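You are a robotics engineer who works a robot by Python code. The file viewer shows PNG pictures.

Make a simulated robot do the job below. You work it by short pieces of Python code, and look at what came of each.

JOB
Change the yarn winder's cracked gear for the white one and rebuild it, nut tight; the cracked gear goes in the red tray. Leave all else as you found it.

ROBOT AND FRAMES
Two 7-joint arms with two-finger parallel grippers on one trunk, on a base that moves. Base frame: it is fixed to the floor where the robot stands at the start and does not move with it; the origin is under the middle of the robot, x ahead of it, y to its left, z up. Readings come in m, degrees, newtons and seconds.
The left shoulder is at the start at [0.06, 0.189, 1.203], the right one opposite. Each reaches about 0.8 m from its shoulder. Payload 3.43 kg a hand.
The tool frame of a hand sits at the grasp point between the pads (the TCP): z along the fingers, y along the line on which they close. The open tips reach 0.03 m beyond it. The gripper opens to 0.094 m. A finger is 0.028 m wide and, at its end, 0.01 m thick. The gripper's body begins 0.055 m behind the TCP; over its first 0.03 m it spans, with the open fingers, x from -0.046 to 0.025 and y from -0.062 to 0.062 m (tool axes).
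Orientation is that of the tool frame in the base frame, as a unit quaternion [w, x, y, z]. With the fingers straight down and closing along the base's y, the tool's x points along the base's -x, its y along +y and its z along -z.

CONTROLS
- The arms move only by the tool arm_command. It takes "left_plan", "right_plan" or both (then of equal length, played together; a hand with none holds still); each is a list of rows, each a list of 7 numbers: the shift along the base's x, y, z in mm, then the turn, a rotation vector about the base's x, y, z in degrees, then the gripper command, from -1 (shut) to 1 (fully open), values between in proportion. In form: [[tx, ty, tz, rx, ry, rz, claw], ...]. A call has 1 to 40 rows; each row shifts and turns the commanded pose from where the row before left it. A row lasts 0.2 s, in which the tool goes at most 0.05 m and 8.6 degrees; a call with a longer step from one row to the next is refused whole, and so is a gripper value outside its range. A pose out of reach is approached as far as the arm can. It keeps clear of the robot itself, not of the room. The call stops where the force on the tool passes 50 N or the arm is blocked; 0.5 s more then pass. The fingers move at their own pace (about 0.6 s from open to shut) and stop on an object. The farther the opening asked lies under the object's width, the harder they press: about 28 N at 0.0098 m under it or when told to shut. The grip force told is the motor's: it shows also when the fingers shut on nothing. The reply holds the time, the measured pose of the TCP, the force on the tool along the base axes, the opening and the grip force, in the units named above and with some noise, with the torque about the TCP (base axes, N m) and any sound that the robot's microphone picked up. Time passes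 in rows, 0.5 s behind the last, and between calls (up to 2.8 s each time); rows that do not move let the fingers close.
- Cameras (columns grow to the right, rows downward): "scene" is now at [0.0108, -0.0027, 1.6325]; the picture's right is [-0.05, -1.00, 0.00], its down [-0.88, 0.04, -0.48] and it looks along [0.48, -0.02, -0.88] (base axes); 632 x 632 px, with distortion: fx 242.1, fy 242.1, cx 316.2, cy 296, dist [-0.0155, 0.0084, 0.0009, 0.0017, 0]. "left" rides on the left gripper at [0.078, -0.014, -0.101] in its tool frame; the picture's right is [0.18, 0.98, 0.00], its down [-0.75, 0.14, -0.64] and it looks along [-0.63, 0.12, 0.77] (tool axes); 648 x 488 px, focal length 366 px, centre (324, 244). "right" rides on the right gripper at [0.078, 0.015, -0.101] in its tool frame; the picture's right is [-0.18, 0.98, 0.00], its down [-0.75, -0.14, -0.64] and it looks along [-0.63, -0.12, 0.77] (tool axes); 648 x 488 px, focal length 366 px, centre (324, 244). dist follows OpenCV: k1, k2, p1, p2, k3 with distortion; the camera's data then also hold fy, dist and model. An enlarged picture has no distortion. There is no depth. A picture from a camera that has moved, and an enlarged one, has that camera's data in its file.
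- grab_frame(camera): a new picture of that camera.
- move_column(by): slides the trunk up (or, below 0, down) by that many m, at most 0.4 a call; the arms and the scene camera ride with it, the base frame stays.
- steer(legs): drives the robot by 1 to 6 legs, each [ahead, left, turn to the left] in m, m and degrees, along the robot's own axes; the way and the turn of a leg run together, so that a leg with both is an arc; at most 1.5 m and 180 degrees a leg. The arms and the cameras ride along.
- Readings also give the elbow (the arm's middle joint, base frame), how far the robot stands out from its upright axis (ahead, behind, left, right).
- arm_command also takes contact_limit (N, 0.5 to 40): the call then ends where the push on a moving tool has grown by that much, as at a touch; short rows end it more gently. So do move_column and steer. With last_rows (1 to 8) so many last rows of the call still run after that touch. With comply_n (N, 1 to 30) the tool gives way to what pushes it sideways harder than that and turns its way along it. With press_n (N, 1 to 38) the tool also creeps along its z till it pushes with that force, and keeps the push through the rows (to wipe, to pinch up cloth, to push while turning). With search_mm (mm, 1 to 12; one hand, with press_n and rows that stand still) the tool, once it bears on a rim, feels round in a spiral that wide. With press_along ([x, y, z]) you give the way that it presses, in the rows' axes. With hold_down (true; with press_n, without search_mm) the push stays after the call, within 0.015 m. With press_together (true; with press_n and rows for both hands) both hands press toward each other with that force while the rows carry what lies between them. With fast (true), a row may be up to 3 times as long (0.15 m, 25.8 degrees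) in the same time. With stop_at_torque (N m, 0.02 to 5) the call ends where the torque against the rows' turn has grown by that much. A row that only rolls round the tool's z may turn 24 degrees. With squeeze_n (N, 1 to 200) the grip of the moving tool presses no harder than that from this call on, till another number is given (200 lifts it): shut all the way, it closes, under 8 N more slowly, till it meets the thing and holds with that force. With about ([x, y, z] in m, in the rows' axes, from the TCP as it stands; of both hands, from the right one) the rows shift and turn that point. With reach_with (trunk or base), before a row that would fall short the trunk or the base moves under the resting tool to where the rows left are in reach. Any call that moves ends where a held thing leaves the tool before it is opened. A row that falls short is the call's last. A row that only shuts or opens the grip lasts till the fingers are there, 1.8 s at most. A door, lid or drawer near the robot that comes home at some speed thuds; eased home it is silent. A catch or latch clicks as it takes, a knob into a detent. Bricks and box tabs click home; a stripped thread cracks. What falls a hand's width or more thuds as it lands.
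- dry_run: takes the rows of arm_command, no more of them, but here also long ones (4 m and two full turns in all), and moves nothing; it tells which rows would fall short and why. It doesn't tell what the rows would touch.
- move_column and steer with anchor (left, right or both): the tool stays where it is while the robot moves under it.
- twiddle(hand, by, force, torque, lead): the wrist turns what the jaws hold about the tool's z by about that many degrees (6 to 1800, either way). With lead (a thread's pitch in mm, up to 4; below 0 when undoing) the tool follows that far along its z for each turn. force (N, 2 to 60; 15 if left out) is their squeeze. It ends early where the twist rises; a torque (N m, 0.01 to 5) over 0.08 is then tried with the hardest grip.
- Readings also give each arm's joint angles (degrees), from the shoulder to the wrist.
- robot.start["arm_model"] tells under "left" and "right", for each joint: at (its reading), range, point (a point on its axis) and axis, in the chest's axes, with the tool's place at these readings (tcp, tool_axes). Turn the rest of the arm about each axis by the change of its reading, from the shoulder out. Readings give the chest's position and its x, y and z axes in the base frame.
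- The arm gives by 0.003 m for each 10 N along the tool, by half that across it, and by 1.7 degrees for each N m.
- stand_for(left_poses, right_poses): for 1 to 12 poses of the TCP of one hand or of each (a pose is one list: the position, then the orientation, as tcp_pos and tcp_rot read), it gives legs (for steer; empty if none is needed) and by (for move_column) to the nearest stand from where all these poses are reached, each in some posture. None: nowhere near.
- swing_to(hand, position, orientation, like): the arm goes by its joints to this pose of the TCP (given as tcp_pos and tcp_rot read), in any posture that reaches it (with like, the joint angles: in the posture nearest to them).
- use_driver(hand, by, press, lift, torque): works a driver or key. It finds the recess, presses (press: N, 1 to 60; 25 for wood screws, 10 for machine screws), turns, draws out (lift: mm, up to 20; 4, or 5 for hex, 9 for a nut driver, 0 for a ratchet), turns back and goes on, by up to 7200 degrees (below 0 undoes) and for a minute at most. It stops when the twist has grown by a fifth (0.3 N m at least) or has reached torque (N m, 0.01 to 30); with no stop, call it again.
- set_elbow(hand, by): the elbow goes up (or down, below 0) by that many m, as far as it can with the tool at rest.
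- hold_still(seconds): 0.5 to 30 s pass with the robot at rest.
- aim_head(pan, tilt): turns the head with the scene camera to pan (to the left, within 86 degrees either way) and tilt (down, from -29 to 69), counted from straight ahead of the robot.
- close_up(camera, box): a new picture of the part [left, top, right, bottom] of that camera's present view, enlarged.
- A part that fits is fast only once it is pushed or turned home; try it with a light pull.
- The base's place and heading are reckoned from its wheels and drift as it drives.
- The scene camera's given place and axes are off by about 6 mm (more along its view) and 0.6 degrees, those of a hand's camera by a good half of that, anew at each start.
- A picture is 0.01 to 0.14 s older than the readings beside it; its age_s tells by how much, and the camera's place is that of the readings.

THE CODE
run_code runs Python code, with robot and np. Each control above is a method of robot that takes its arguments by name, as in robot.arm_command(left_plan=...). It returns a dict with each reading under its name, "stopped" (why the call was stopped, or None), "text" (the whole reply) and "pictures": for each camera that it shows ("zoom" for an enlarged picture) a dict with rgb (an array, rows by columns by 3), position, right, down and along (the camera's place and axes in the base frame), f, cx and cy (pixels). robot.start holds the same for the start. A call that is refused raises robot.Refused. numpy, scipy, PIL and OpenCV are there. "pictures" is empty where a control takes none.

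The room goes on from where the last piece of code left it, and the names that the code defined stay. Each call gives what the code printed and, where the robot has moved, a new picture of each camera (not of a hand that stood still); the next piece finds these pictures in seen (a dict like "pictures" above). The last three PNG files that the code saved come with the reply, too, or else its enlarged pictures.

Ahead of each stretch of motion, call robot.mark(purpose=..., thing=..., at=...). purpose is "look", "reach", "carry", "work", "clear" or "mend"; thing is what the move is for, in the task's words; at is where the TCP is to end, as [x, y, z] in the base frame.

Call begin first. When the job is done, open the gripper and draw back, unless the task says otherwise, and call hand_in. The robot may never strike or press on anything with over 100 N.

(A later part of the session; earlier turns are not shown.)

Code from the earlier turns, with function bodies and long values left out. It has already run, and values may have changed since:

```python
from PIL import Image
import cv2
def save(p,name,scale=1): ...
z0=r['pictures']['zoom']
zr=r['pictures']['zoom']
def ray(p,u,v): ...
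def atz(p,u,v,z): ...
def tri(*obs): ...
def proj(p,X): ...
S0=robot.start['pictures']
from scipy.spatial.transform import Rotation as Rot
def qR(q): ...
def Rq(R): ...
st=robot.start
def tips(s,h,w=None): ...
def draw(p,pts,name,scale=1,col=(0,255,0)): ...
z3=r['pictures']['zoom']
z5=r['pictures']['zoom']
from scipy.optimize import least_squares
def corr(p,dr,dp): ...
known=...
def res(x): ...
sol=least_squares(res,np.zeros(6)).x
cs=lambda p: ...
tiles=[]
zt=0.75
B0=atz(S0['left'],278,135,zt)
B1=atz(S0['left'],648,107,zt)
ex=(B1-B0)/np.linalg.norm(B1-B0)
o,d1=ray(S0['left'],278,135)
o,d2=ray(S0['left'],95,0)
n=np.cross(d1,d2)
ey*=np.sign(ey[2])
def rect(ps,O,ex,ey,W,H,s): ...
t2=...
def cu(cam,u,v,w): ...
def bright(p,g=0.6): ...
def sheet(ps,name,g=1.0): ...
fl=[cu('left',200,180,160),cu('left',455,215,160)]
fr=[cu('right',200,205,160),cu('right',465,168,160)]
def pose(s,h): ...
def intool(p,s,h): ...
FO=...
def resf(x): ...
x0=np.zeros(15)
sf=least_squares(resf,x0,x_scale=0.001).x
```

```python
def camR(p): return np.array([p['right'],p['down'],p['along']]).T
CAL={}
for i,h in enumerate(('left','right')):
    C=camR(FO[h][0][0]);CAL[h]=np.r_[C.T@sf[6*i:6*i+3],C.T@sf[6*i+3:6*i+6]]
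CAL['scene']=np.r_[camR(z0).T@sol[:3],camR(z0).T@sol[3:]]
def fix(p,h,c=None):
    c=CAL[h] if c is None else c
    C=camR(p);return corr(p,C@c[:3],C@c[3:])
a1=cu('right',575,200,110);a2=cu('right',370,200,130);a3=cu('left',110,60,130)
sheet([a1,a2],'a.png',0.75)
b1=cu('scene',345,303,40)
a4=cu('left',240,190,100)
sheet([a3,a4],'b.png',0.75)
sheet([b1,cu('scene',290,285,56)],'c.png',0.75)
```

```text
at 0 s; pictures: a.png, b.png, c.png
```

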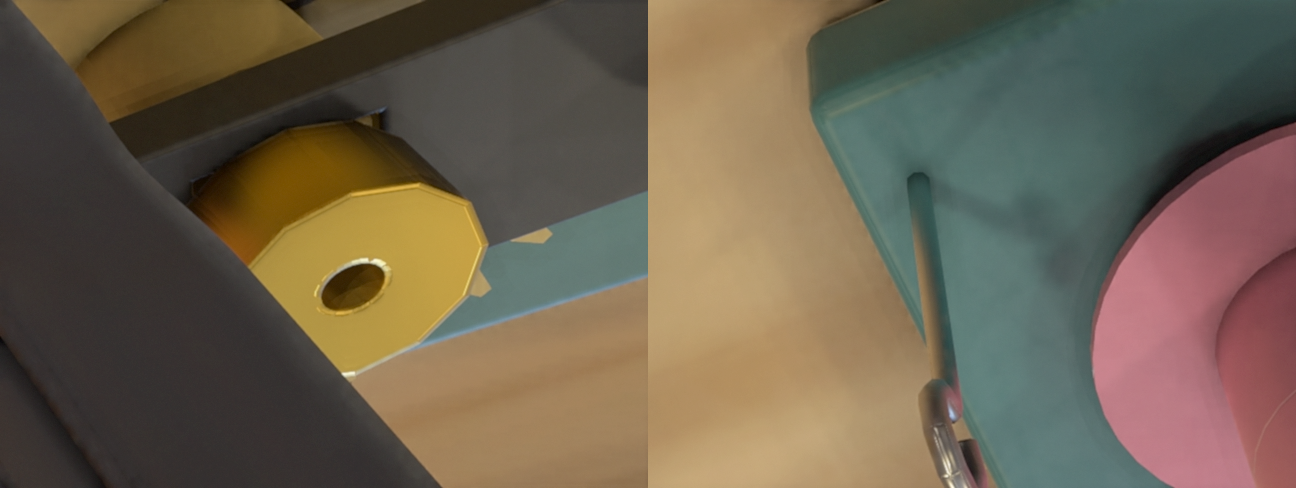

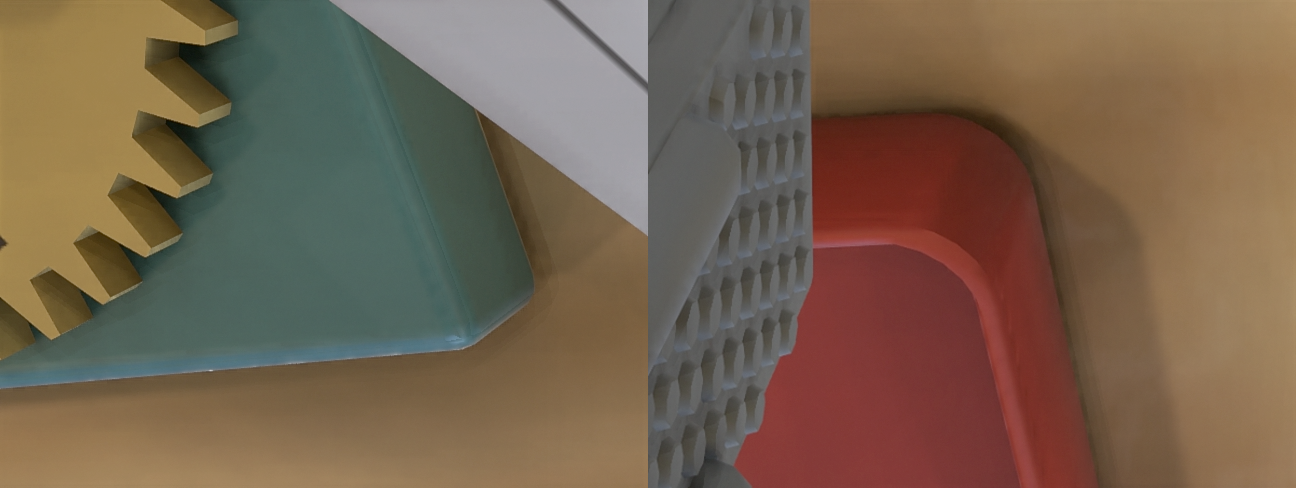

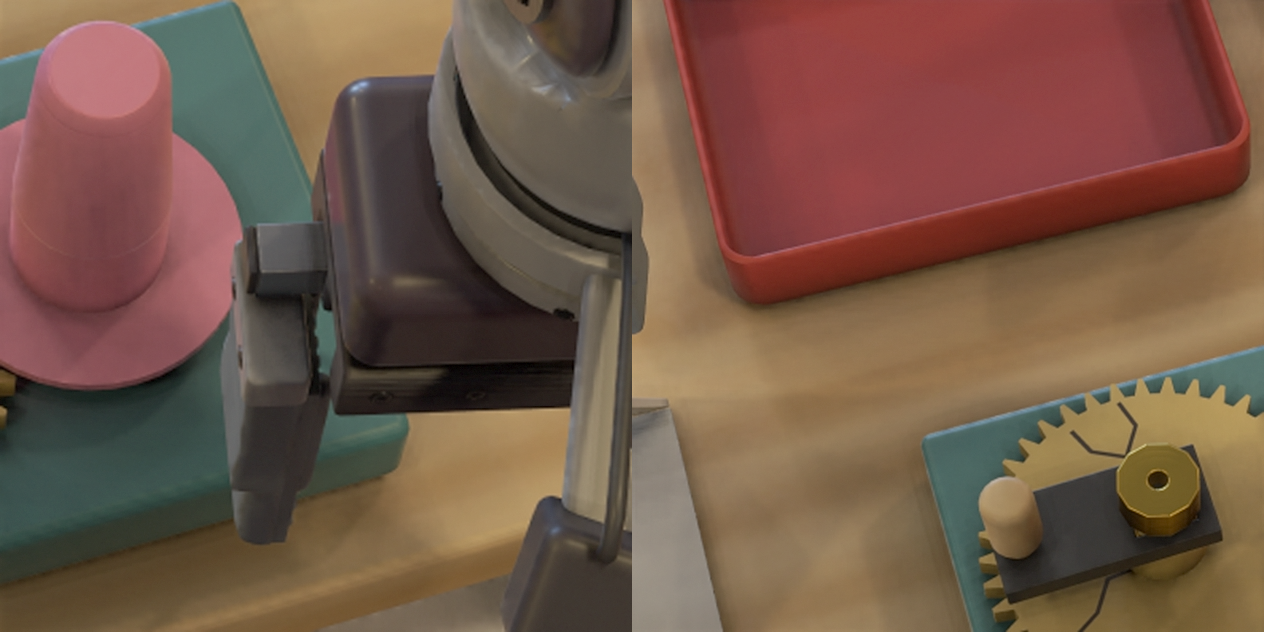

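```python
k=1.5
pairs=[('nut',(z5,388/k,355/k),(fix(a1,'right'),354,286)),
('crackend near',(z5,257/k,593/k),(fix(zr,'right'),581,156)),
('base NR top',(b1,408,424),(fix(a2,'right'),163,106)),
('base FR top',(b1,234,2),(fix(zr,'right'),125,486)),
('base FL top',(z5,58/k,296/k),(fix(a3,'left'),466,346)),
('base NL top',(z5,193/k,773/k),(fix(S0['right'],'right'),645,44)),
('crack far1',(z5,333/k,248/k),(fix(S0['left'],'left'),22,72)),
('crack far2',(z5,267/k,288/k),(fix(S0['left'],'left'),45,60)),
('card',(z3,635/k,198/k),(fix(S0['left'],'left'),278,135))]
def res(x):
    r=[]
    for p,u,v,X in known:
        o,d=ray(fix(p,'scene',x),u,v); e=X-o; r+=list((e-d*(d@e))/0.003)
    for n,(p,u,v),(q,u2,v2) in pairs:
        if 'NL' in n: continue
        o,d=ray(fix(p,'scene',x),u,v);o2,d2=ray(q,u2,v2);nn=np.cross(d,d2);r.append((o2-o)@nn/np.linalg.norm(nn)/0.001)
    return r+list(x[:3]/0.01)+list(x[3:]/0.006)
CAL['scene']=least_squares(res,np.zeros(6)).x;print(CAL['scene'].round(4),np.round(res(CAL['scene']),1))
for n,(p,u,v),o in pairs: print(n,tri((fix(p,'scene'),u,v),o))
```

```text
[-0.0167 -0.006  -0.0005 -0.0039 -0.0007 -0.0004] [ 1.7 -0.1  1.   1.8 -0.5  0.8  2.3  0.7  0.7 -0.9 -1.3 -0.5  0.8 -0.4
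  0.4  0.2 -0.3 -1.7 -0.6 -0.  -0.6 -0.1 -0.1]
nut (array([0.4167, 0.016 , 0.8362]), [0.0005, 0.0005])
crackend near (array([0.3756, 0.0497, 0.7942]), [0.0007, 0.0007])
base NR top (array([ 0.3963, -0.1475,  0.7703]), [0.0003, 0.0003])
base FR top (array([ 0.5182, -0.1123,  0.7833]), [0.0004, 0.0004])
base FL top (array([0.463 , 0.0989, 0.7865]), [0.0002, 0.0002])
base NL top (array([0.3368, 0.0663, 0.7768]), [0.0011, 0.0011])
crack far1 (array([0.468 , 0.0295, 0.7958]), [0.0002, 0.0002])
crack far2 (array([0.4578, 0.0461, 0.7955]), [0.0001, 0.0001])
card (array([0.4956, 0.1946, 0.7621]), [0.0002, 0.0002])
at 0 s; pictures: none, as the robot has not moved
```

```python
from scipy.interpolate import PchipInterpolator, CubicSpline
R0=qR([0,0,1,0])
def down(yaw): return Rot.from_euler('z',yaw,degrees=True)*R0
cur=dict(st)
def claw(w): return float(np.clip(w/0.094*2-1,-1,1))
GR={'left':1.0,'right':1.0}
def yawof(s,h):
    R=pose(s,h)[1];return (np.degrees(np.arctan2(R[1,0],R[0,0]))-180+180)%360-180
def plan(h,wps,step=0.035,ang=7.5,n=None,start=None,g0=None):
    """wps: (pos, yaw, claw); smooth path from the present pose, fingers down at the end"""
    P0,Rm=pose(cur,h) if start is None else start
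    y0=yawof({h+'_tcp_pos':P0,h+'_tcp_rot':Rq(Rot.from_matrix(Rm))},h)
    tilt=(Rot.from_matrix(Rm)*down(y0).inv()).as_rotvec()
    K=[np.r_[P0,y0,GR[h] if g0 is None else g0]]+[np.r_[p,y,g] for p,y,g in wps];K=np.array(K,float)
    seg=np.maximum(np.maximum(np.linalg.norm(np.diff(K[:,:3],axis=0),axis=1)/step,np.abs(np.diff(K[:,3]))/ang),0.3)
    s=np.r_[0,np.cumsum(seg)];f=PchipInterpolator(s,K)
    N=n or max(2,int(np.ceil(s[-1]*1.15))+1)
    while True:
        t=np.linspace(0,1,N+1);e=min(0.5,2.0/N)
        u=np.where(t<e,t*t/(2*e),np.where(t>1-e,1-e-(1-t)**2/(2*e),t-e/2))/(1-e)
        Q=f(u*s[-1]);Rs=[Rot.from_rotvec(tilt*(1-uu))*down(q[3]) for q,uu in zip(Q,u)]
        rows=[list((Q[i+1,:3]-Q[i,:3])*1000)+list(np.degrees((Rs[i+1]*Rs[i].inv()).as_rotvec()))+[float(np.clip(Q[i+1,4],-1,1))] for i in range(N)]
        A=np.array(rows)
        if np.linalg.norm(A[:,:3],axis=1).max()<49 and np.linalg.norm(A[:,3:6],axis=1).max()<8.5: break
        N+=1
    return [[float(x) for x in r] for r in rows],Q,Rs
def show(r,hs=('left','right')):
    print('t',r.get('t'),'stopped:',r['stopped'])
    for h in hs:
        if h+'_tcp_pos' in r:
            R=pose(r,h)[1]
            print(h,np.round(r[h+'_tcp_pos'],4),'yaw %.1f'%yawof(r,h),'lean',np.round(np.degrees(R[:2,2]),2),'F',r[h+'_contact_force'],'M',r[h+'_moment'],'w',r[h+'_gripper_width'],'g',r[h+'_grip_force'],'J',r[h+'_joint angles'])
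    std=set(st.keys());print({k:v for k,v in r.items() if k not in std})
def go(left=None,right=None,**kw):
    a={}
    if left is not None: a['left_plan']=left;GR['left']=left[-1][6]
    if right is not None: a['right_plan']=right;GR['right']=right[-1][6]
    r=robot.arm_command(**a,**kw);cur.update(r);show(r,[h for h,x in(('left',left),('right',right)) if x is not None]);return r
def handpts(w,h):
    pts=[]
    for z,t in((0.03,0.01),(0.01,0.016),(-0.02,0.02),(-0.055,0.022)):
        for x in(-0.014,0.014):
            for s in(-1,1):
                pts+= [[x,s*w/2,z],[x,s*(w/2+t),z]]
    for z in(-0.055,-0.085,-0.12):
        for x in(-0.046,-0.01,0.025):
            for y in(-0.062,-0.03,0,0.03,0.062): pts.append([x,y,z])
    cy=-0.0147 if h=='left' else 0.0147
    for x in(0.06,0.105):
        for y in(-0.02,0.02):
            for z in(-0.09,-0.13): pts.append([x,cy+y,z])
    return np.array(pts)
CB=np.array([0.4956,0.1946,0.762])
def carddist(X):
    d=X-CB;a=np.clip(d@ex,0,0.45);b=np.clip(d@ey,0,0.28)
    return np.linalg.norm(d-a[:,None]*ex-b[:,None]*ey,axis=1).min()
def chk(h,Q,Rs):
    return [round(carddist(q[:3]+R.apply(handpts((q[4]+1)/2*0.094,h))),3) for q,R in zip(Q,Rs)]
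rows,Q,Rs=plan('left',[([0.468,0.14,0.955],-22,claw(0.065)),([0.44,0.05,0.94],-55,claw(0.046)),([0.417,0.016,0.90],-75,claw(0.046))])
print(len(rows),chk('left',Q,Rs));print(robot.dry_run(left_plan=rows)['text'])
```

```text
13 [np.float64(0.019), np.float64(0.021), np.float64(0.03), np.float64(0.04), np.float64(0.042), np.float64(0.044), np.float64(0.043), np.float64(0.04), np.float64(0.039), np.float64(0.04), np.float64(0.042), np.float64(0.045), np.float64(0.048), np.float64(0.049)]
every row is in reach
at 0 s; pictures: scene
```

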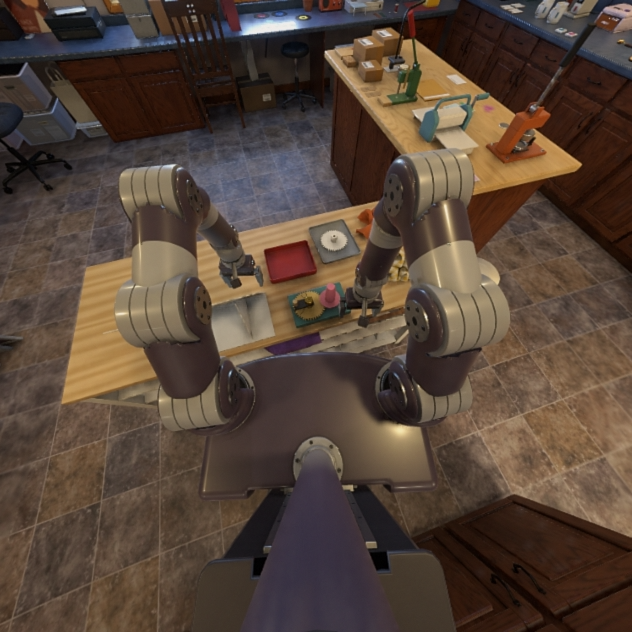

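```python
for z in (0.86,0.88,0.9): print(atz(fix(z5,'scene'),740/k,152/k,z))
robot.mark(purpose='reach',thing='nut',at=[0.417,0.016,0.853])
r=go(left=rows)
```

```text
[ 0.4544601  -0.06810384  0.86      ]
[ 0.44299797 -0.06631231  0.88      ]
[ 0.43153585 -0.06452077  0.9       ]
t 3.5 stopped: None
left [0.4158 0.0158 0.9   ] yaw -74.8 lean [-0.28 -0.36] F [-0.8, 0.2, 0.1] M [0.01, -0.01, 0.0] w 0.0456 g 0.1 J [-25.7, 42.5, 25.2, 91.7, 1.1, 20.5, -50.1]
{"left joints allow a turn about the tool's z of": [120.0, -220.0]}
at 3 s; pictures: scene, left
```

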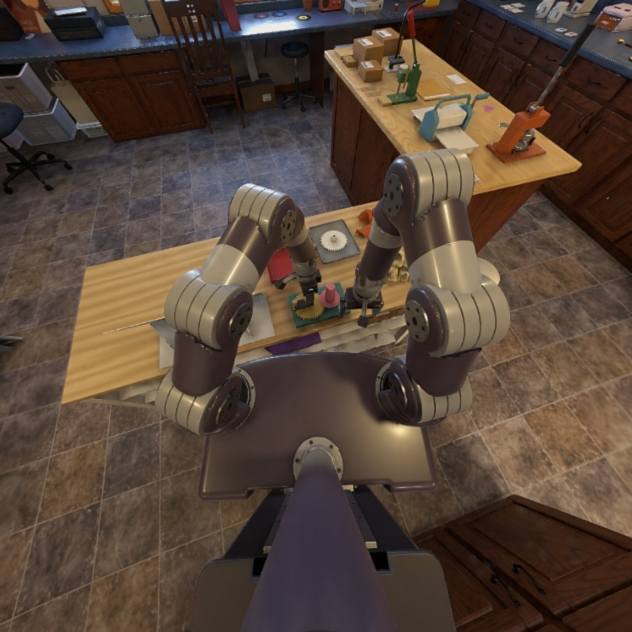

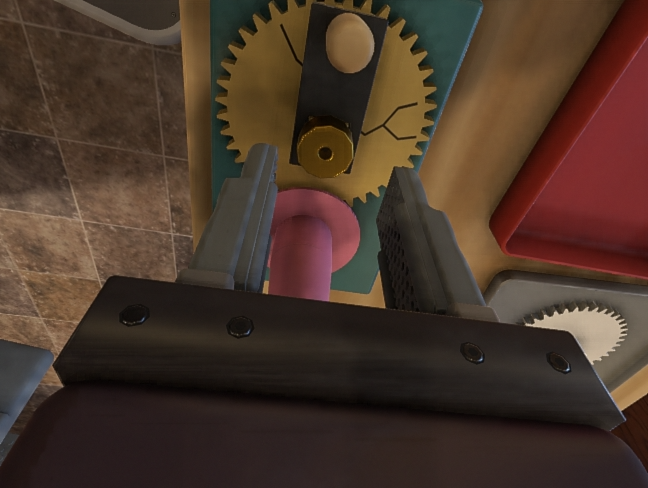

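```python
L1=seen['left'];s1=dict(cur)
l1=cu('left',326,150,120);l2=cu('left',335,100,270);l3=cu('left',575,330,140)
sheet([l1,l3],'a.png',0.7);Image.fromarray(cv2.resize(bright(l2,0.7),None,fx=2,fy=2,interpolation=cv2.INTER_CUBIC)).save('b.png')
c1=cu('scene',318,295,64);r1=cu('right',575,200,110)
Image.fromarray(cv2.resize(bright(c1,0.8),None,fx=1.5,fy=1.5,interpolation=cv2.INTER_CUBIC)).save('c.png')
print(r1['position'],a1['position'],c1['position'])
```

```text
Traceback (most recent call last):
  File "code14", line 3, in <module>
    l1=cu('left',326,150,120);l2=cu('left',335,100,270);l3=cu('left',575,330,140)
                                 ~~^^^^^^^^^^^^^^^^^^^^
  File "code8", line 5, in cu
    return robot.close_up(camera=cam,box=[u-w/2,v-h/2,u+w/2,v+h/2])['pictures']['zoom']
           ~~~~~~~~~~~~~~^^^^^^^^^^^^^^^^^^^^^^^^^^^^^^^^^^^^^^^^^^
Refused: -1.6666666666666714 is not a number from 0 to 488
at 3 s; pictures: 033_zoom.png
```

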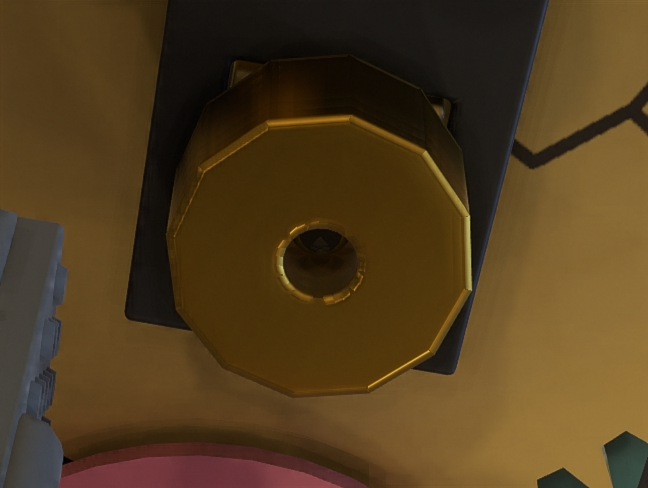

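```python
def cu(cam,u,v,w):
    W,H=(632,632) if cam=='scene' else (648,488)
    h=w*H/W
    u=min(max(u,w/2+0.01),W-w/2-0.01);v=min(max(v,h/2+0.01),H-h/2-0.01)
    return robot.close_up(camera=cam,box=[u-w/2,v-h/2,u+w/2,v+h/2])['pictures']['zoom']
def big(p,name,s=2,g=0.7):
    Image.fromarray(cv2.resize(bright(p,g),None,fx=s,fy=s,interpolation=cv2.INTER_CUBIC)).save(name)
l2=cu('left',335,100,290);l3=cu('left',575,330,140)
r1=cu('right',575,200,110);c1=cu('scene',318,295,64)
sheet([r1,l3],'a.png',0.7);big(l2,'b.png');big(c1,'c.png',1.5,0.8)
print(r1['position'],a1['position'],c1['position'])
print('nut',tri((fix(l1,'left'),320,262),(fix(a1,'right'),354,286)))
print('nut',tri((fix(l1,'left'),320,262),(fix(a1,'right'),354,286),(fix(z5,'scene'),388/k,355/k)))
```

```text
[ 0.2416 -0.1287  1.0453] [ 0.2415 -0.1282  1.045 ] [ 0.0107 -0.0039  1.6325]
nut (array([0.4142, 0.0142, 0.8388]), [0.0001, 0.0001])
nut (array([0.4147, 0.0149, 0.8391]), [0.0007, 0.0008, 0.0013])
at 3 s; pictures: a.png, b.png, c.png
```

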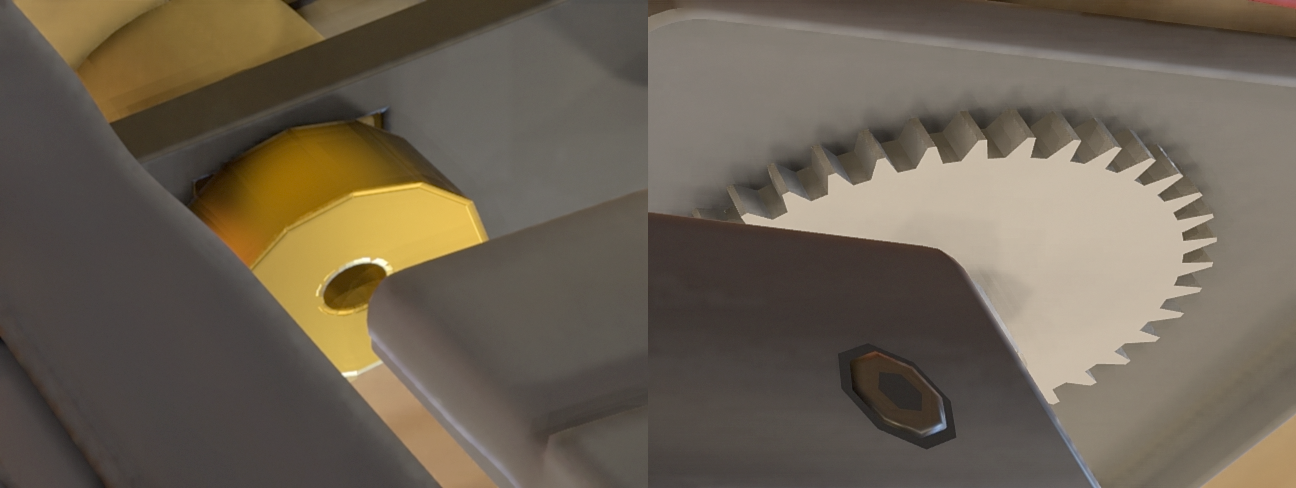

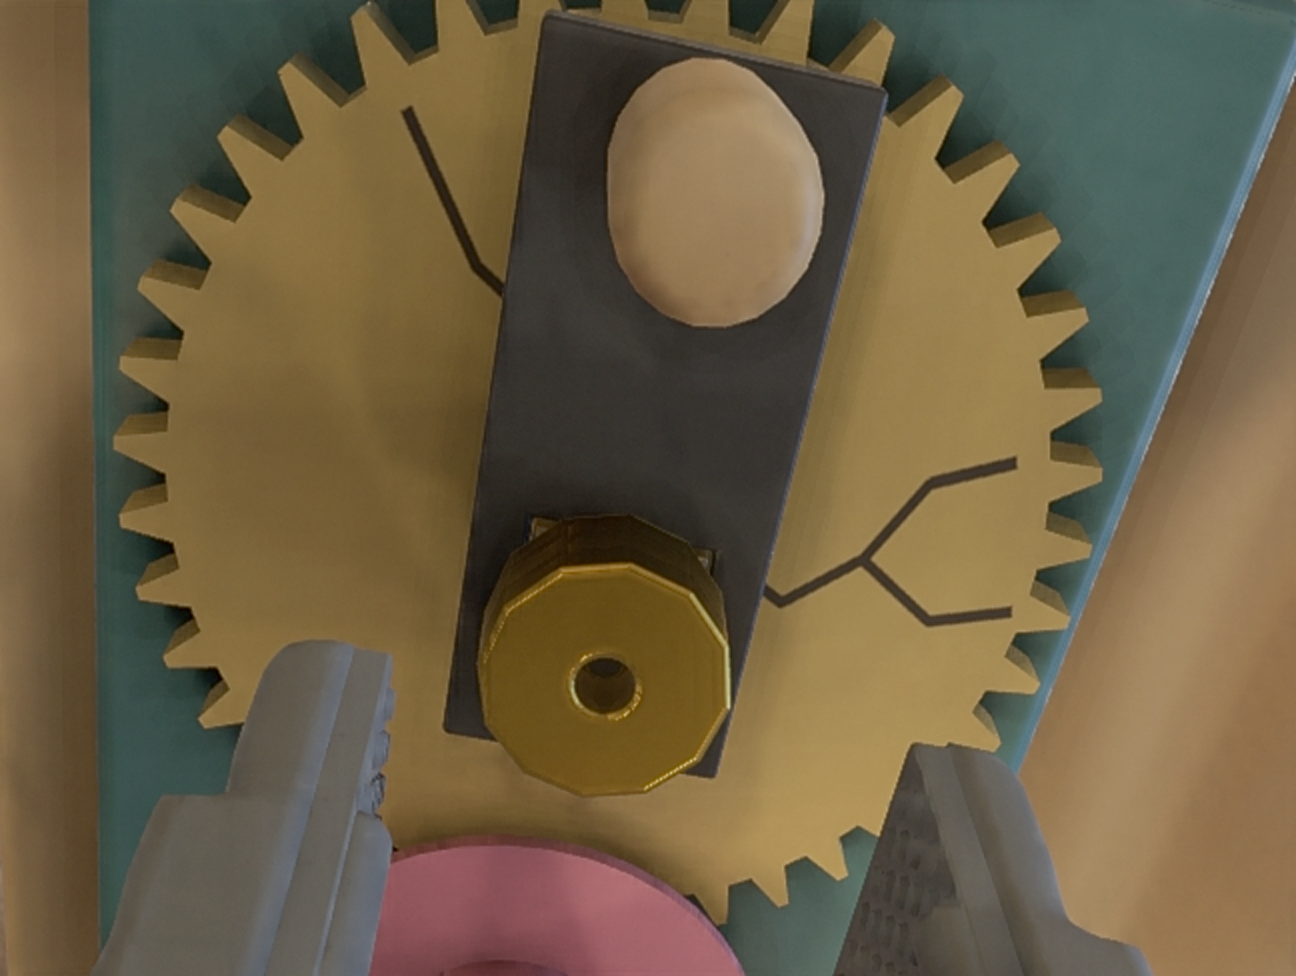

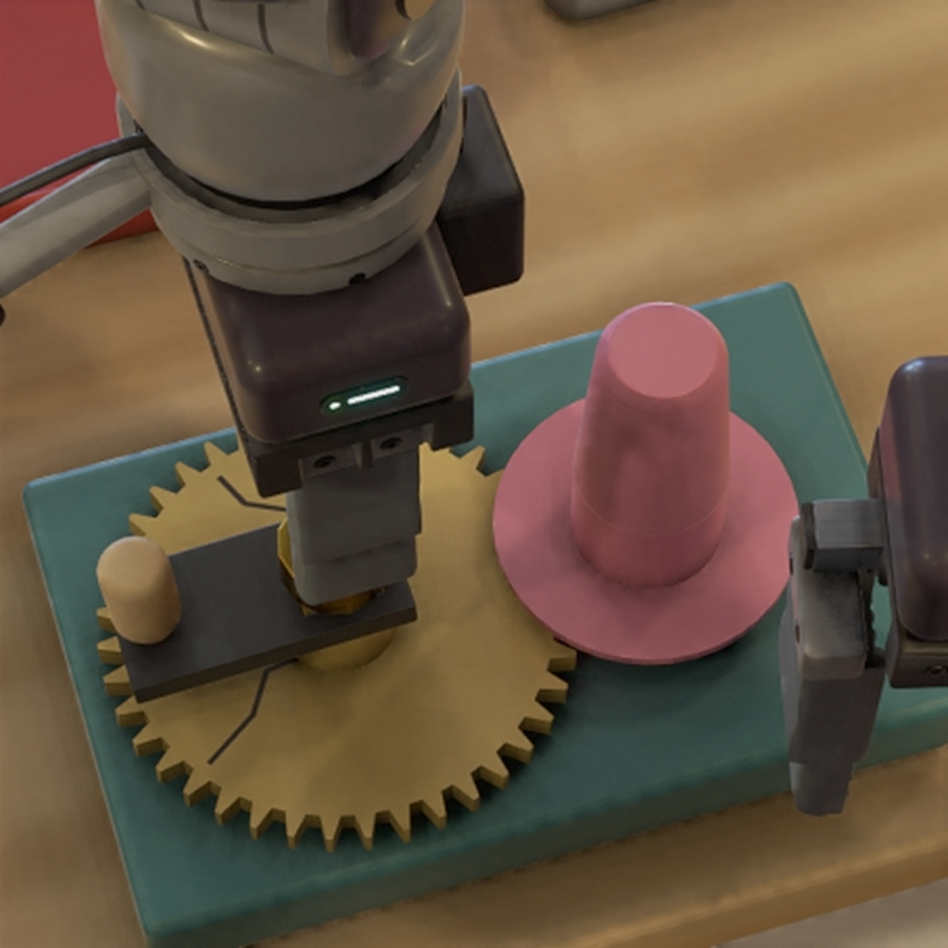

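```python
F=lambda p,h: fix(p,h)
l1f=fix(l1,'left');l2f=fix(l2,'left');a1f=fix(a1,'right');zrf=fix(zr,'right')
NUT=np.array([0.4142,0.0142,0.8388])
for u,v in [(268,120),(350,115),(428,151),(469,215),(472,291),(436,355),(371,393),(293,395),(224,366),(176,308),(167,236),(199,167)]:
    d=atz(l1f,u,v,NUT[2])-NUT;print(np.round([np.hypot(d[0],d[1]),np.degrees(np.arctan2(d[1],d[0]))],4),end=' ')
print()
print('crack near',tri((l2f,407/2,108/2),(zrf,581,156)))
print('crack far',tri((l2f,1012/2,611/2),(fix(S0['left'],'left'),22,72)),tri((l2f,1016/2,463/2),(fix(S0['left'],'left'),45,60)))
print('hole corner',tri((l1f,231,58),(a1f,389,108)))
# nut bottom vertex under (350,115)
X=atz(l1f,350,115,NUT[2])
for h in (0.010,0.012,0.014,0.016): print(h,proj(l1f,X-[0,0,h]))
zc=tri((l1f,231,58),(a1f,389,108))[0][2]
for u,v in [(545,14),(887,92),(715,778),(444,731),(529,513),(720,549)]:
    d=atz(l2f,u/2,v/2,zc)-NUT;print('crank',np.round([d@ex,d@np.cross(ex,[0,0,1])],4))
```

```text
[1.360000e-02 1.340844e+02] [1.360000e-02 1.044876e+02] [1.38000e-02 7.30957e+01] [1.38000e-02 4.39172e+01] [ 0.014  13.5468] [ 1.43000e-02 -1.55147e+01] [ 1.42000e-02 -4.45319e+01] [ 1.38000e-02 -7.46943e+01] [ 1.37000e-02 -1.04386e+02] [ 1.380000e-02 -1.348541e+02] [ 1.360000e-02 -1.644879e+02] [1.360000e-02 1.653266e+02] 
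crack near (array([0.3741, 0.0476, 0.7966]), [0.0005, 0.0005])
crack far (array([0.4695, 0.0262, 0.7909]), [0.0002, 0.0002]) (array([0.4592, 0.0426, 0.7898]), [0.0004, 0.0004])
hole corner (array([0.4012, 0.0222, 0.8237]), [0.0005, 0.0005])
0.01 [348.76447667  69.77861792]
0.012 [348.57339728  61.22006926]
0.014 [348.3856038   52.80869875]
0.016 [348.20101221  44.54074228]
crank [ 0.0568 -0.016 ]
crank [0.0565 0.0165]
crank [-0.017   0.0169]
crank [-0.0168 -0.0164]
crank [ 0.0111 -0.0104]
crank [0.011 0.011]
at 3 s; pictures: none, as the robot has not moved
```

```python
rows,Q,Rs=plan('left',[([0.4142,0.0142,0.875],-86,claw(0.038)),([0.4142,0.0142,0.8578],-90.5,claw(0.038))],step=0.015)
print(len(rows),min(chk('left',Q,Rs)))
r=go(left=rows)
l4=cu('left',324,200,200);r2=cu('right',575,200,140);sheet([l4,r2],'a.png',0.7)
```

```text
5 0.043
t 4.9 stopped: None
left [0.415  0.0137 0.8604] yaw -90.8 lean [0.08 0.4 ] F [0.2, 0.5, 0.1] M [-0.03, 0.03, -0.02] w 0.038 g 0.1 J [-26.5, 48.8, 26.5, 87.7, -1.3, 17.1, -63.0]
{"left joints allow a turn about the tool's z of": [110.0, -230.0]}
at 5 s; pictures: scene, left, a.png
```

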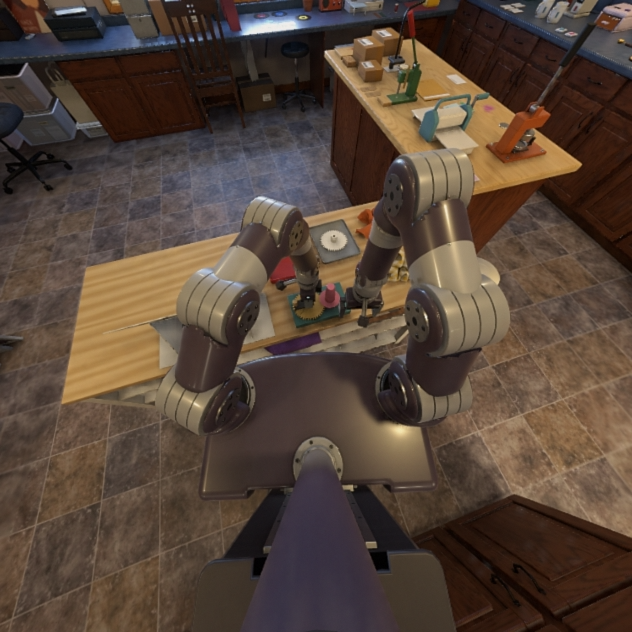

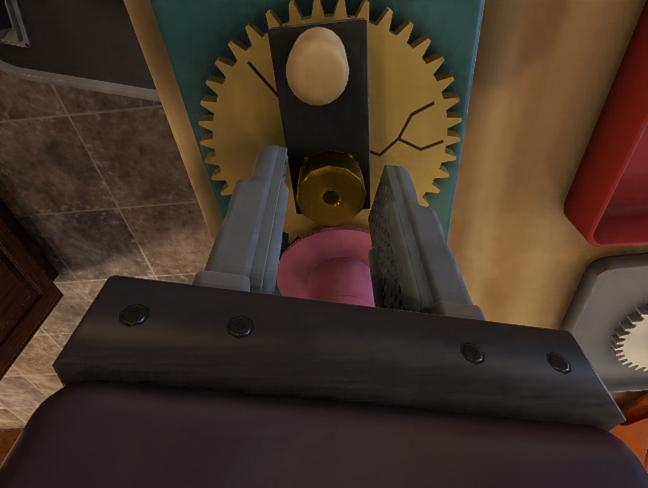

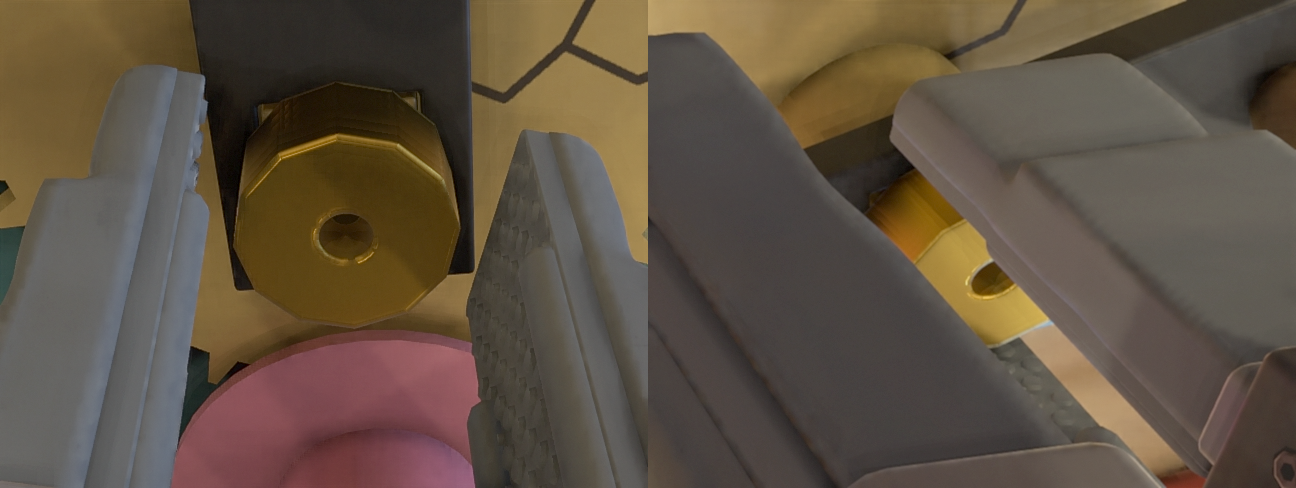

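```python
NOM={h:intool(robot.start['pictures'][h],st,h) for h in('left','right')}
def tcp_from_cam(p,h):
    n=NOM[h];R=camR(p)@np.linalg.inv(camR(n));return np.array(p['position'])-R@n['position'],R
print(tcp_from_cam(l4,'left')[0],tcp_from_cam(seen['left'],'left')[0],tcp_from_cam(l1,'left')[0])
r=robot.grab_frame(camera='left');print(r['text'])
l4f=fix(l4,'left')
print(tri((l4f,346,236),(l1f,320,262)),tri((l4f,346,236),(a1f,354,286)),tri((l4f,346,236),(a1f,354,286),(l1f,320,262)))
print(atz(l4f,346,236,0.8388))
```

```text
[0.4154459  0.01325449 0.85927309] [0.4154459  0.01325449 0.85927309] [0.41634336 0.01547747 0.89941697]
taken
(array([0.4153, 0.0126, 0.8359]), [0.0004, 0.0004]) (array([0.4149, 0.0143, 0.8385]), [0.0006, 0.0006]) (array([0.4147, 0.0142, 0.8386]), [0.0007, 0.0005, 0.0003])
[0.41535514 0.01410363 0.8388    ]
at 5 s; pictures: none, as the robot has not moved
```

```python
r=go(left=[[-0.2,0.5,-2.2,0,0,0,claw(0.034)],[0,0,0,0,0,0,-1],[0,0,0,0,0,0,-1]])
robot.mark(purpose='work',thing='nut',at=[0.415,0.014,0.858])
r=go(left=[[0,0,0,0,0,1.5,-1]]*8,stop_at_torque=0.25)
print(r['text'])
l5=cu('left',324,160,300);r3=cu('right',370,200,130);sheet([l5,r3],'a.png',0.7)
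```

```text
t 5.9 stopped: None
left [0.4142 0.0139 0.8578] yaw -90.8 lean [0.41 0.4 ] F [1.4, -1.0, 2.6] M [-0.05, 0.05, -0.05] w 0.0259 g 27.7 J [-26.6, 48.9, 26.7, 87.7, -1.9, 16.4, -62.5]
{'left_mean force': [0.1, -0.23, 2.09], 'right_mean force': [-0.01, 0.22, 0.19], "left joints allow a turn about the tool's z of": [110.0, -230.0]}
t 8.8 stopped: None
left [0.4144 0.0139 0.8578] yaw -79.1 lean [0.31 0.19] F [1.2, 0.5, 2.7] M [0.01, -0.08, -0.17] w 0.0259 g 28.2 J [-26.5, 48.9, 26.9, 87.4, -1.4, 16.6, -51.2]
{"left joints allow a turn about the tool's z of": [120.0, -220.0]}
t: 8.8
left_tcp_pos: [0.4144, 0.0139, 0.8578]
left_tcp_rot: [0.001, 0.637, 0.771, 0.003]
left_contact_force: [1.2, 0.5, 2.7]
left_moment: [0.01, -0.08, -0.17]
left_gripper_width: 0.0259
left_grip_force: 28.2
left_joint angles: [-26.5, 48.9, 26.9, 87.4, -1.4, 16.6, -51.2]
left_elbow: [0.3119, 0.0621, 1.3107]
right_tcp_pos: [0.3192, -0.1433, 0.9445]
right_tcp_rot: [-0.001, 0.001, 1.0, 0.0]
right_contact_force: [-0.6, 0.4, 0.2]
right_moment: [0.0, -0.01, -0.01]
right_gripper_width: 0.0939
right_grip_force: 0.0
right_joint angles: [-10.0, 24.0, 28.2, 124.4, -0.1, 3.4, 10.1]
right_elbow: [0.2685, -0.1518, 1.4198]
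left joints allow a turn about the tool's z of: [120.0, -220.0]
trunk travel left (down, up): [-0.775, 0.215]
robot x, y, heading: [0.0003, -0.0025, -0.1]
stands out: [0.466, 0.23, 0.276, 0.265]
chest position: [0.0019, 0.0008, 1.2021]
chest axes: [[1.0, 0.0, -0.0016], [0.0, 1.0, 0.0003], [0.0016, -0.0003, 1.0]]
head pan, tilt: [-2.6, 61.2]
at 9 s; pictures: scene, left, a.png
```

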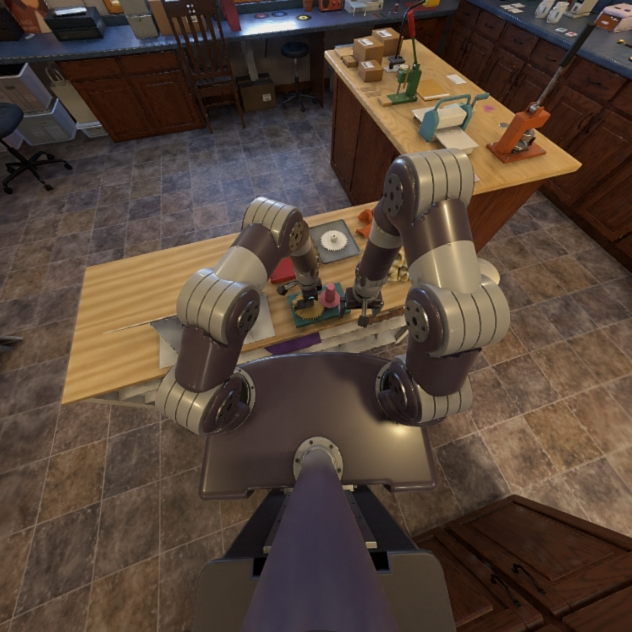

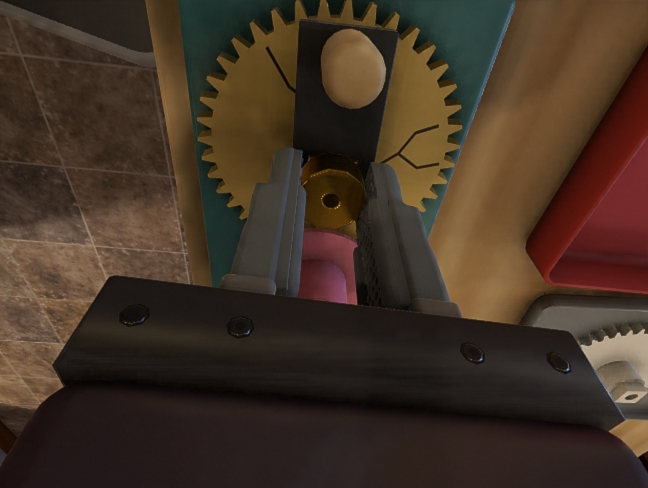

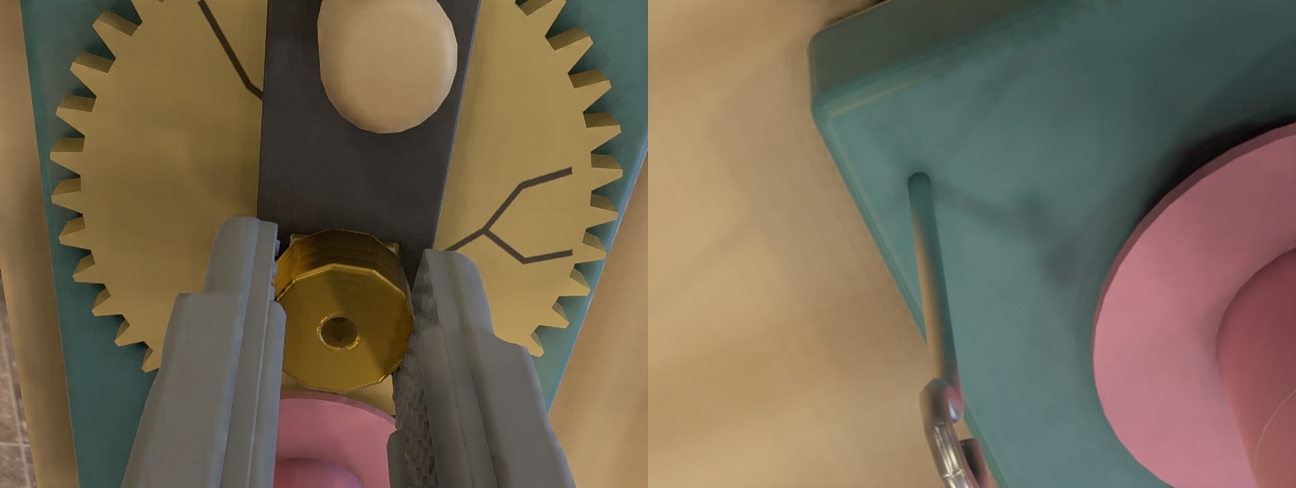

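```python
def topview(p,z,x0,x1,y0,y1,s,grid=0.05):
    im=rect([p],np.array([x0,y1,z]),np.array([0,-1.,0]),np.array([1.,0,0]),y1-y0,x1-x0,s)
    im=np.ascontiguousarray(im)
    if grid:
        for x in np.arange(np.ceil(x0/grid)*grid,x1,grid):
            v=int((x1-x)*s);cv2.line(im,(0,v),(12,v),(0,255,0),1);cv2.putText(im,'%.3f'%x,(14,v+4),0,0.4,(0,255,0),1)
            for y in np.arange(np.ceil(y0/grid)*grid,y1,grid): cv2.circle(im,(int((y1-y)*s),v),1,(0,255,0),-1)
        for y in np.arange(np.ceil(y0/grid)*grid,y1,grid):
            u=int((y1-y)*s);cv2.putText(im,'%.3f'%y,(u-16,12),0,0.4,(0,255,0),1)
    return im
Image.fromarray(topview(fix(z0,'scene'),0.762,0.25,0.9,-0.45,0.3,1600)).save('a.png')
c2=cu('scene',375,265,130)
Image.fromarray(topview(fix(c2,'scene'),0.762,0.25,0.9,-0.5,0.1,1400)).save('b.png')
a2f=fix(a2,'right')
W=atz(a2f,271,180,0.784);print('wire foot',W)
for z in(0.87,0.88,0.89,0.9,0.91): print(z,proj(fix(S0['right'],'right'),[W[0],W[1],z]))
```

```text
wire foot [ 0.40526218 -0.13101413  0.784     ]
0.87 [368.68734873 256.96214172]
0.88 [370.1216037  267.70103328]
0.89 [371.65577813 279.1880653 ]
0.9 [373.3006904  291.50423977]
0.91 [375.06877913 304.74269009]
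at 9 s; pictures: a.png, b.png
```

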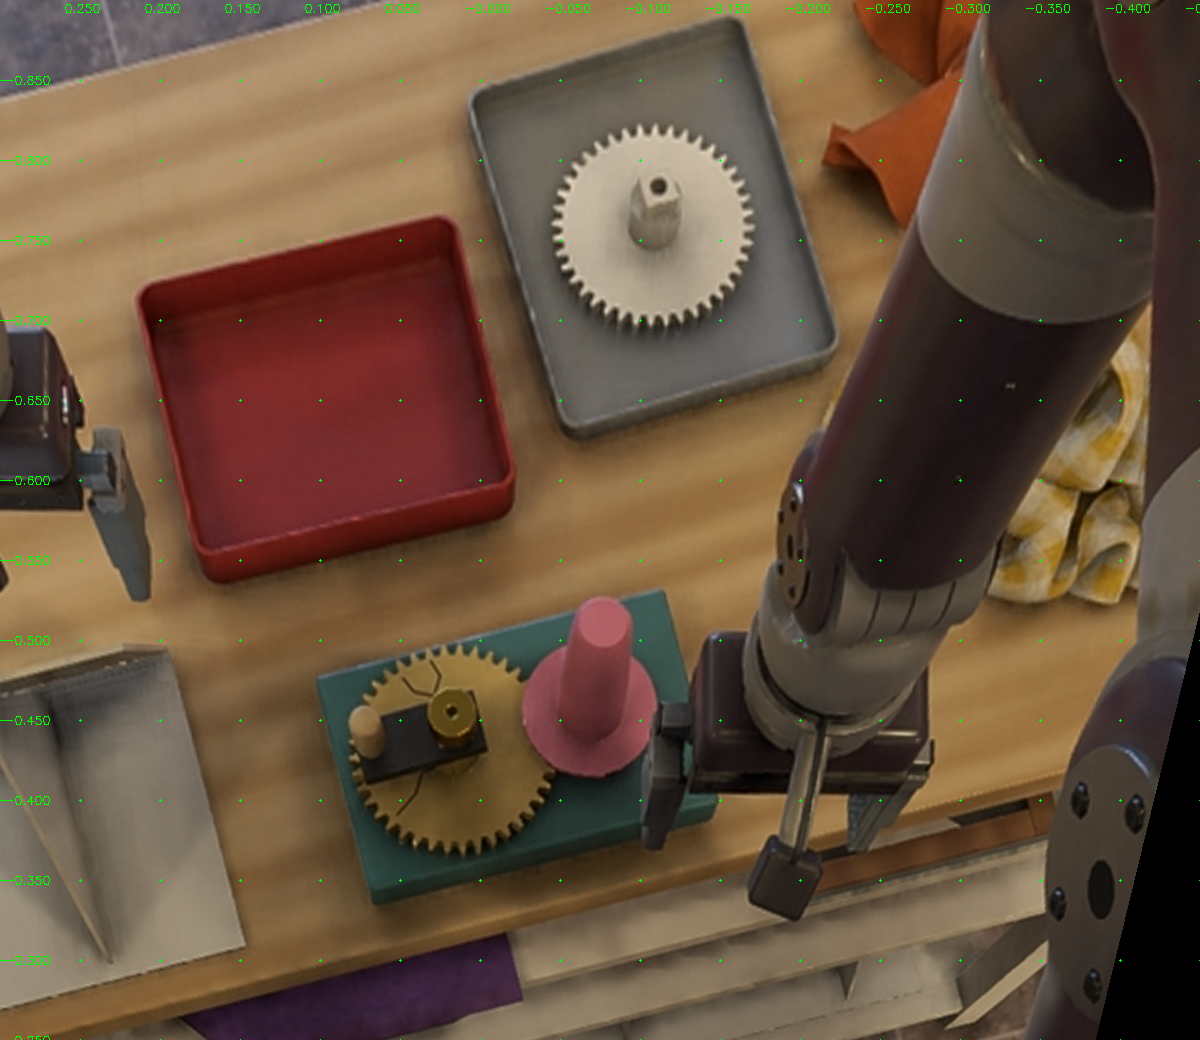

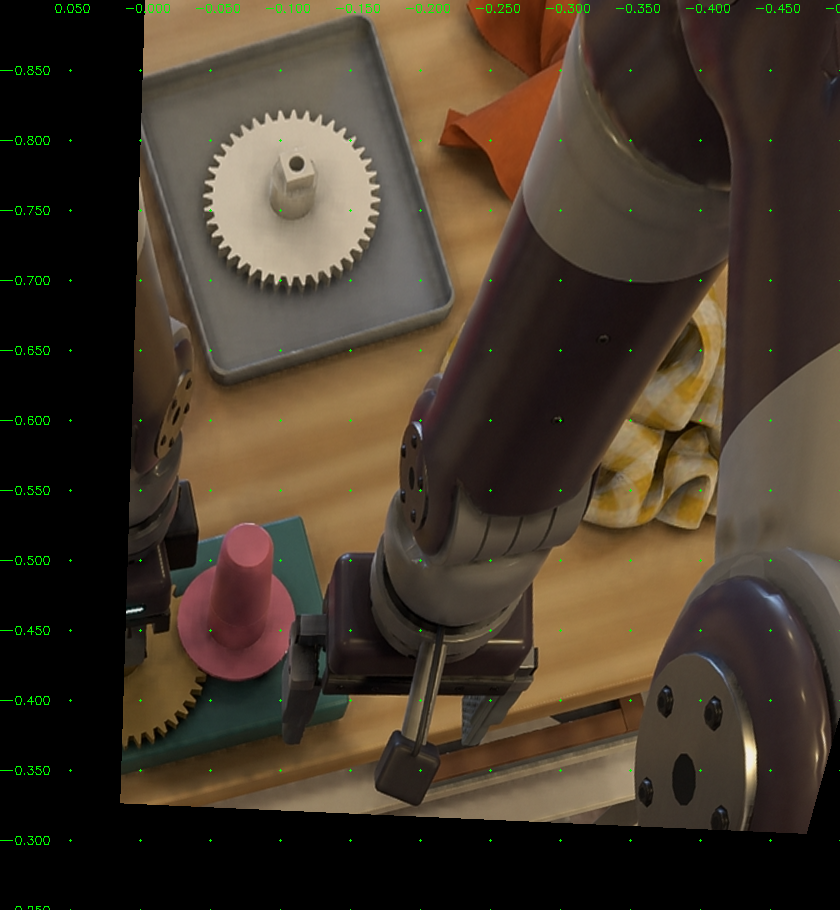

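```python
rows,Q,Rs=plan('right',[([0.38,-0.175,0.955],45,claw(0.065)),([0.45,-0.165,0.96],105,claw(0.05))])
print(len(rows),robot.dry_run(right_plan=rows)['text'])
robot.mark(purpose='reach',thing='crank',at=[0.45,-0.165,0.96])
r=go(right=rows)
robot.mark(purpose='work',thing='nut',at=[0.4145,0.014,0.86])
r=robot.twiddle(hand='left',by=-720,force=20,torque=0.5,lead=-1.0);cur.update(r);show(r);print(r['text'])
l6=cu('left',324,160,300);c3=cu('scene',318,295,64);big(l6,'a.png');big(c3,'b.png',1.5,0.8)
```

```text
18 every row is in reach
t 13.5 stopped: None
right [ 0.4494 -0.1646  0.9603] yaw 105.1 lean [-0.11  0.23] F [0.5, 0.8, 0.5] M [0.04, 0.02, 0.01] w 0.051 g 0.0 J [-3.4, 35.8, 18.4, 100.7, 0.4, 25.2, -102.1]
{"right joints allow a turn about the tool's z of": [270.0, -70.0]}
t 59.5 stopped: None
left [0.4138 0.0153 0.8606] yaw 101.4 lean [-0.4   0.77] F [-0.2, 0.5, -0.4] M [-0.02, 0.03, -0.01] w 0.0416 g 0.0 J [-26.4, 44.9, 34.3, 81.8, -1.3, 19.7, 129.1]
right [ 0.4494 -0.1644  0.9601] yaw 105.1 lean [-0.18  0.14] F [-0.4, 0.0, -0.8] M [0.0, 0.0, 0.03] w 0.051 g 0.1 J [-3.4, 35.8, 18.3, 100.7, 0.4, 25.3, -102.0]
{'left_mean force': [0.08, 0.15, 0.04], 'right_mean force': [-0.19, -0.06, 0.09], 'fingers rolled': -720.0, 'strokes': 5}
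t: 59.5
left_tcp_pos: [0.4138, 0.0153, 0.8606]
left_tcp_rot: [-0.003, 0.774, -0.633, -0.007]
left_contact_force: [-0.2, 0.5, -0.4]
left_mean force: [0.08, 0.15, 0.04]
left_moment: [-0.02, 0.03, -0.01]
left_gripper_width: 0.0416
left_grip_force: 0.0
left_joint angles: [-26.4, 44.9, 34.3, 81.8, -1.3, 19.7, 129.1]
left_elbow: [0.3071, 0.0673, 1.3119]
right_tcp_pos: [0.4494, -0.1644, 0.9601]
right_tcp_rot: [0.0, 0.794, -0.608, -0.002]
right_contact_force: [-0.4, 0.0, -0.8]
right_mean force: [-0.19, -0.06, 0.09]
right_moment: [0.0, 0.0, 0.03]
right_gripper_width: 0.051
right_grip_force: 0.1
right_joint angles: [-3.4, 35.8, 18.3, 100.7, 0.4, 25.3, -102.0]
right_elbow: [0.3019, -0.1757, 1.3996]
trunk travel left (down, up): [-0.775, 0.215]
robot x, y, heading: [0.0003, -0.0025, -0.1]
stands out: [0.502, 0.23, 0.276, 0.269]
chest position: [0.0024, 0.0005, 1.2021]
chest axes: [[1.0, 0.0, -0.002], [0.0, 1.0, 0.0005], [0.002, -0.0005, 1.0]]
head pan, tilt: [-2.6, 61.2]
fingers rolled: -720.0
strokes: 5
at 60 s; pictures: scene, right, left, a.png, b.png
```

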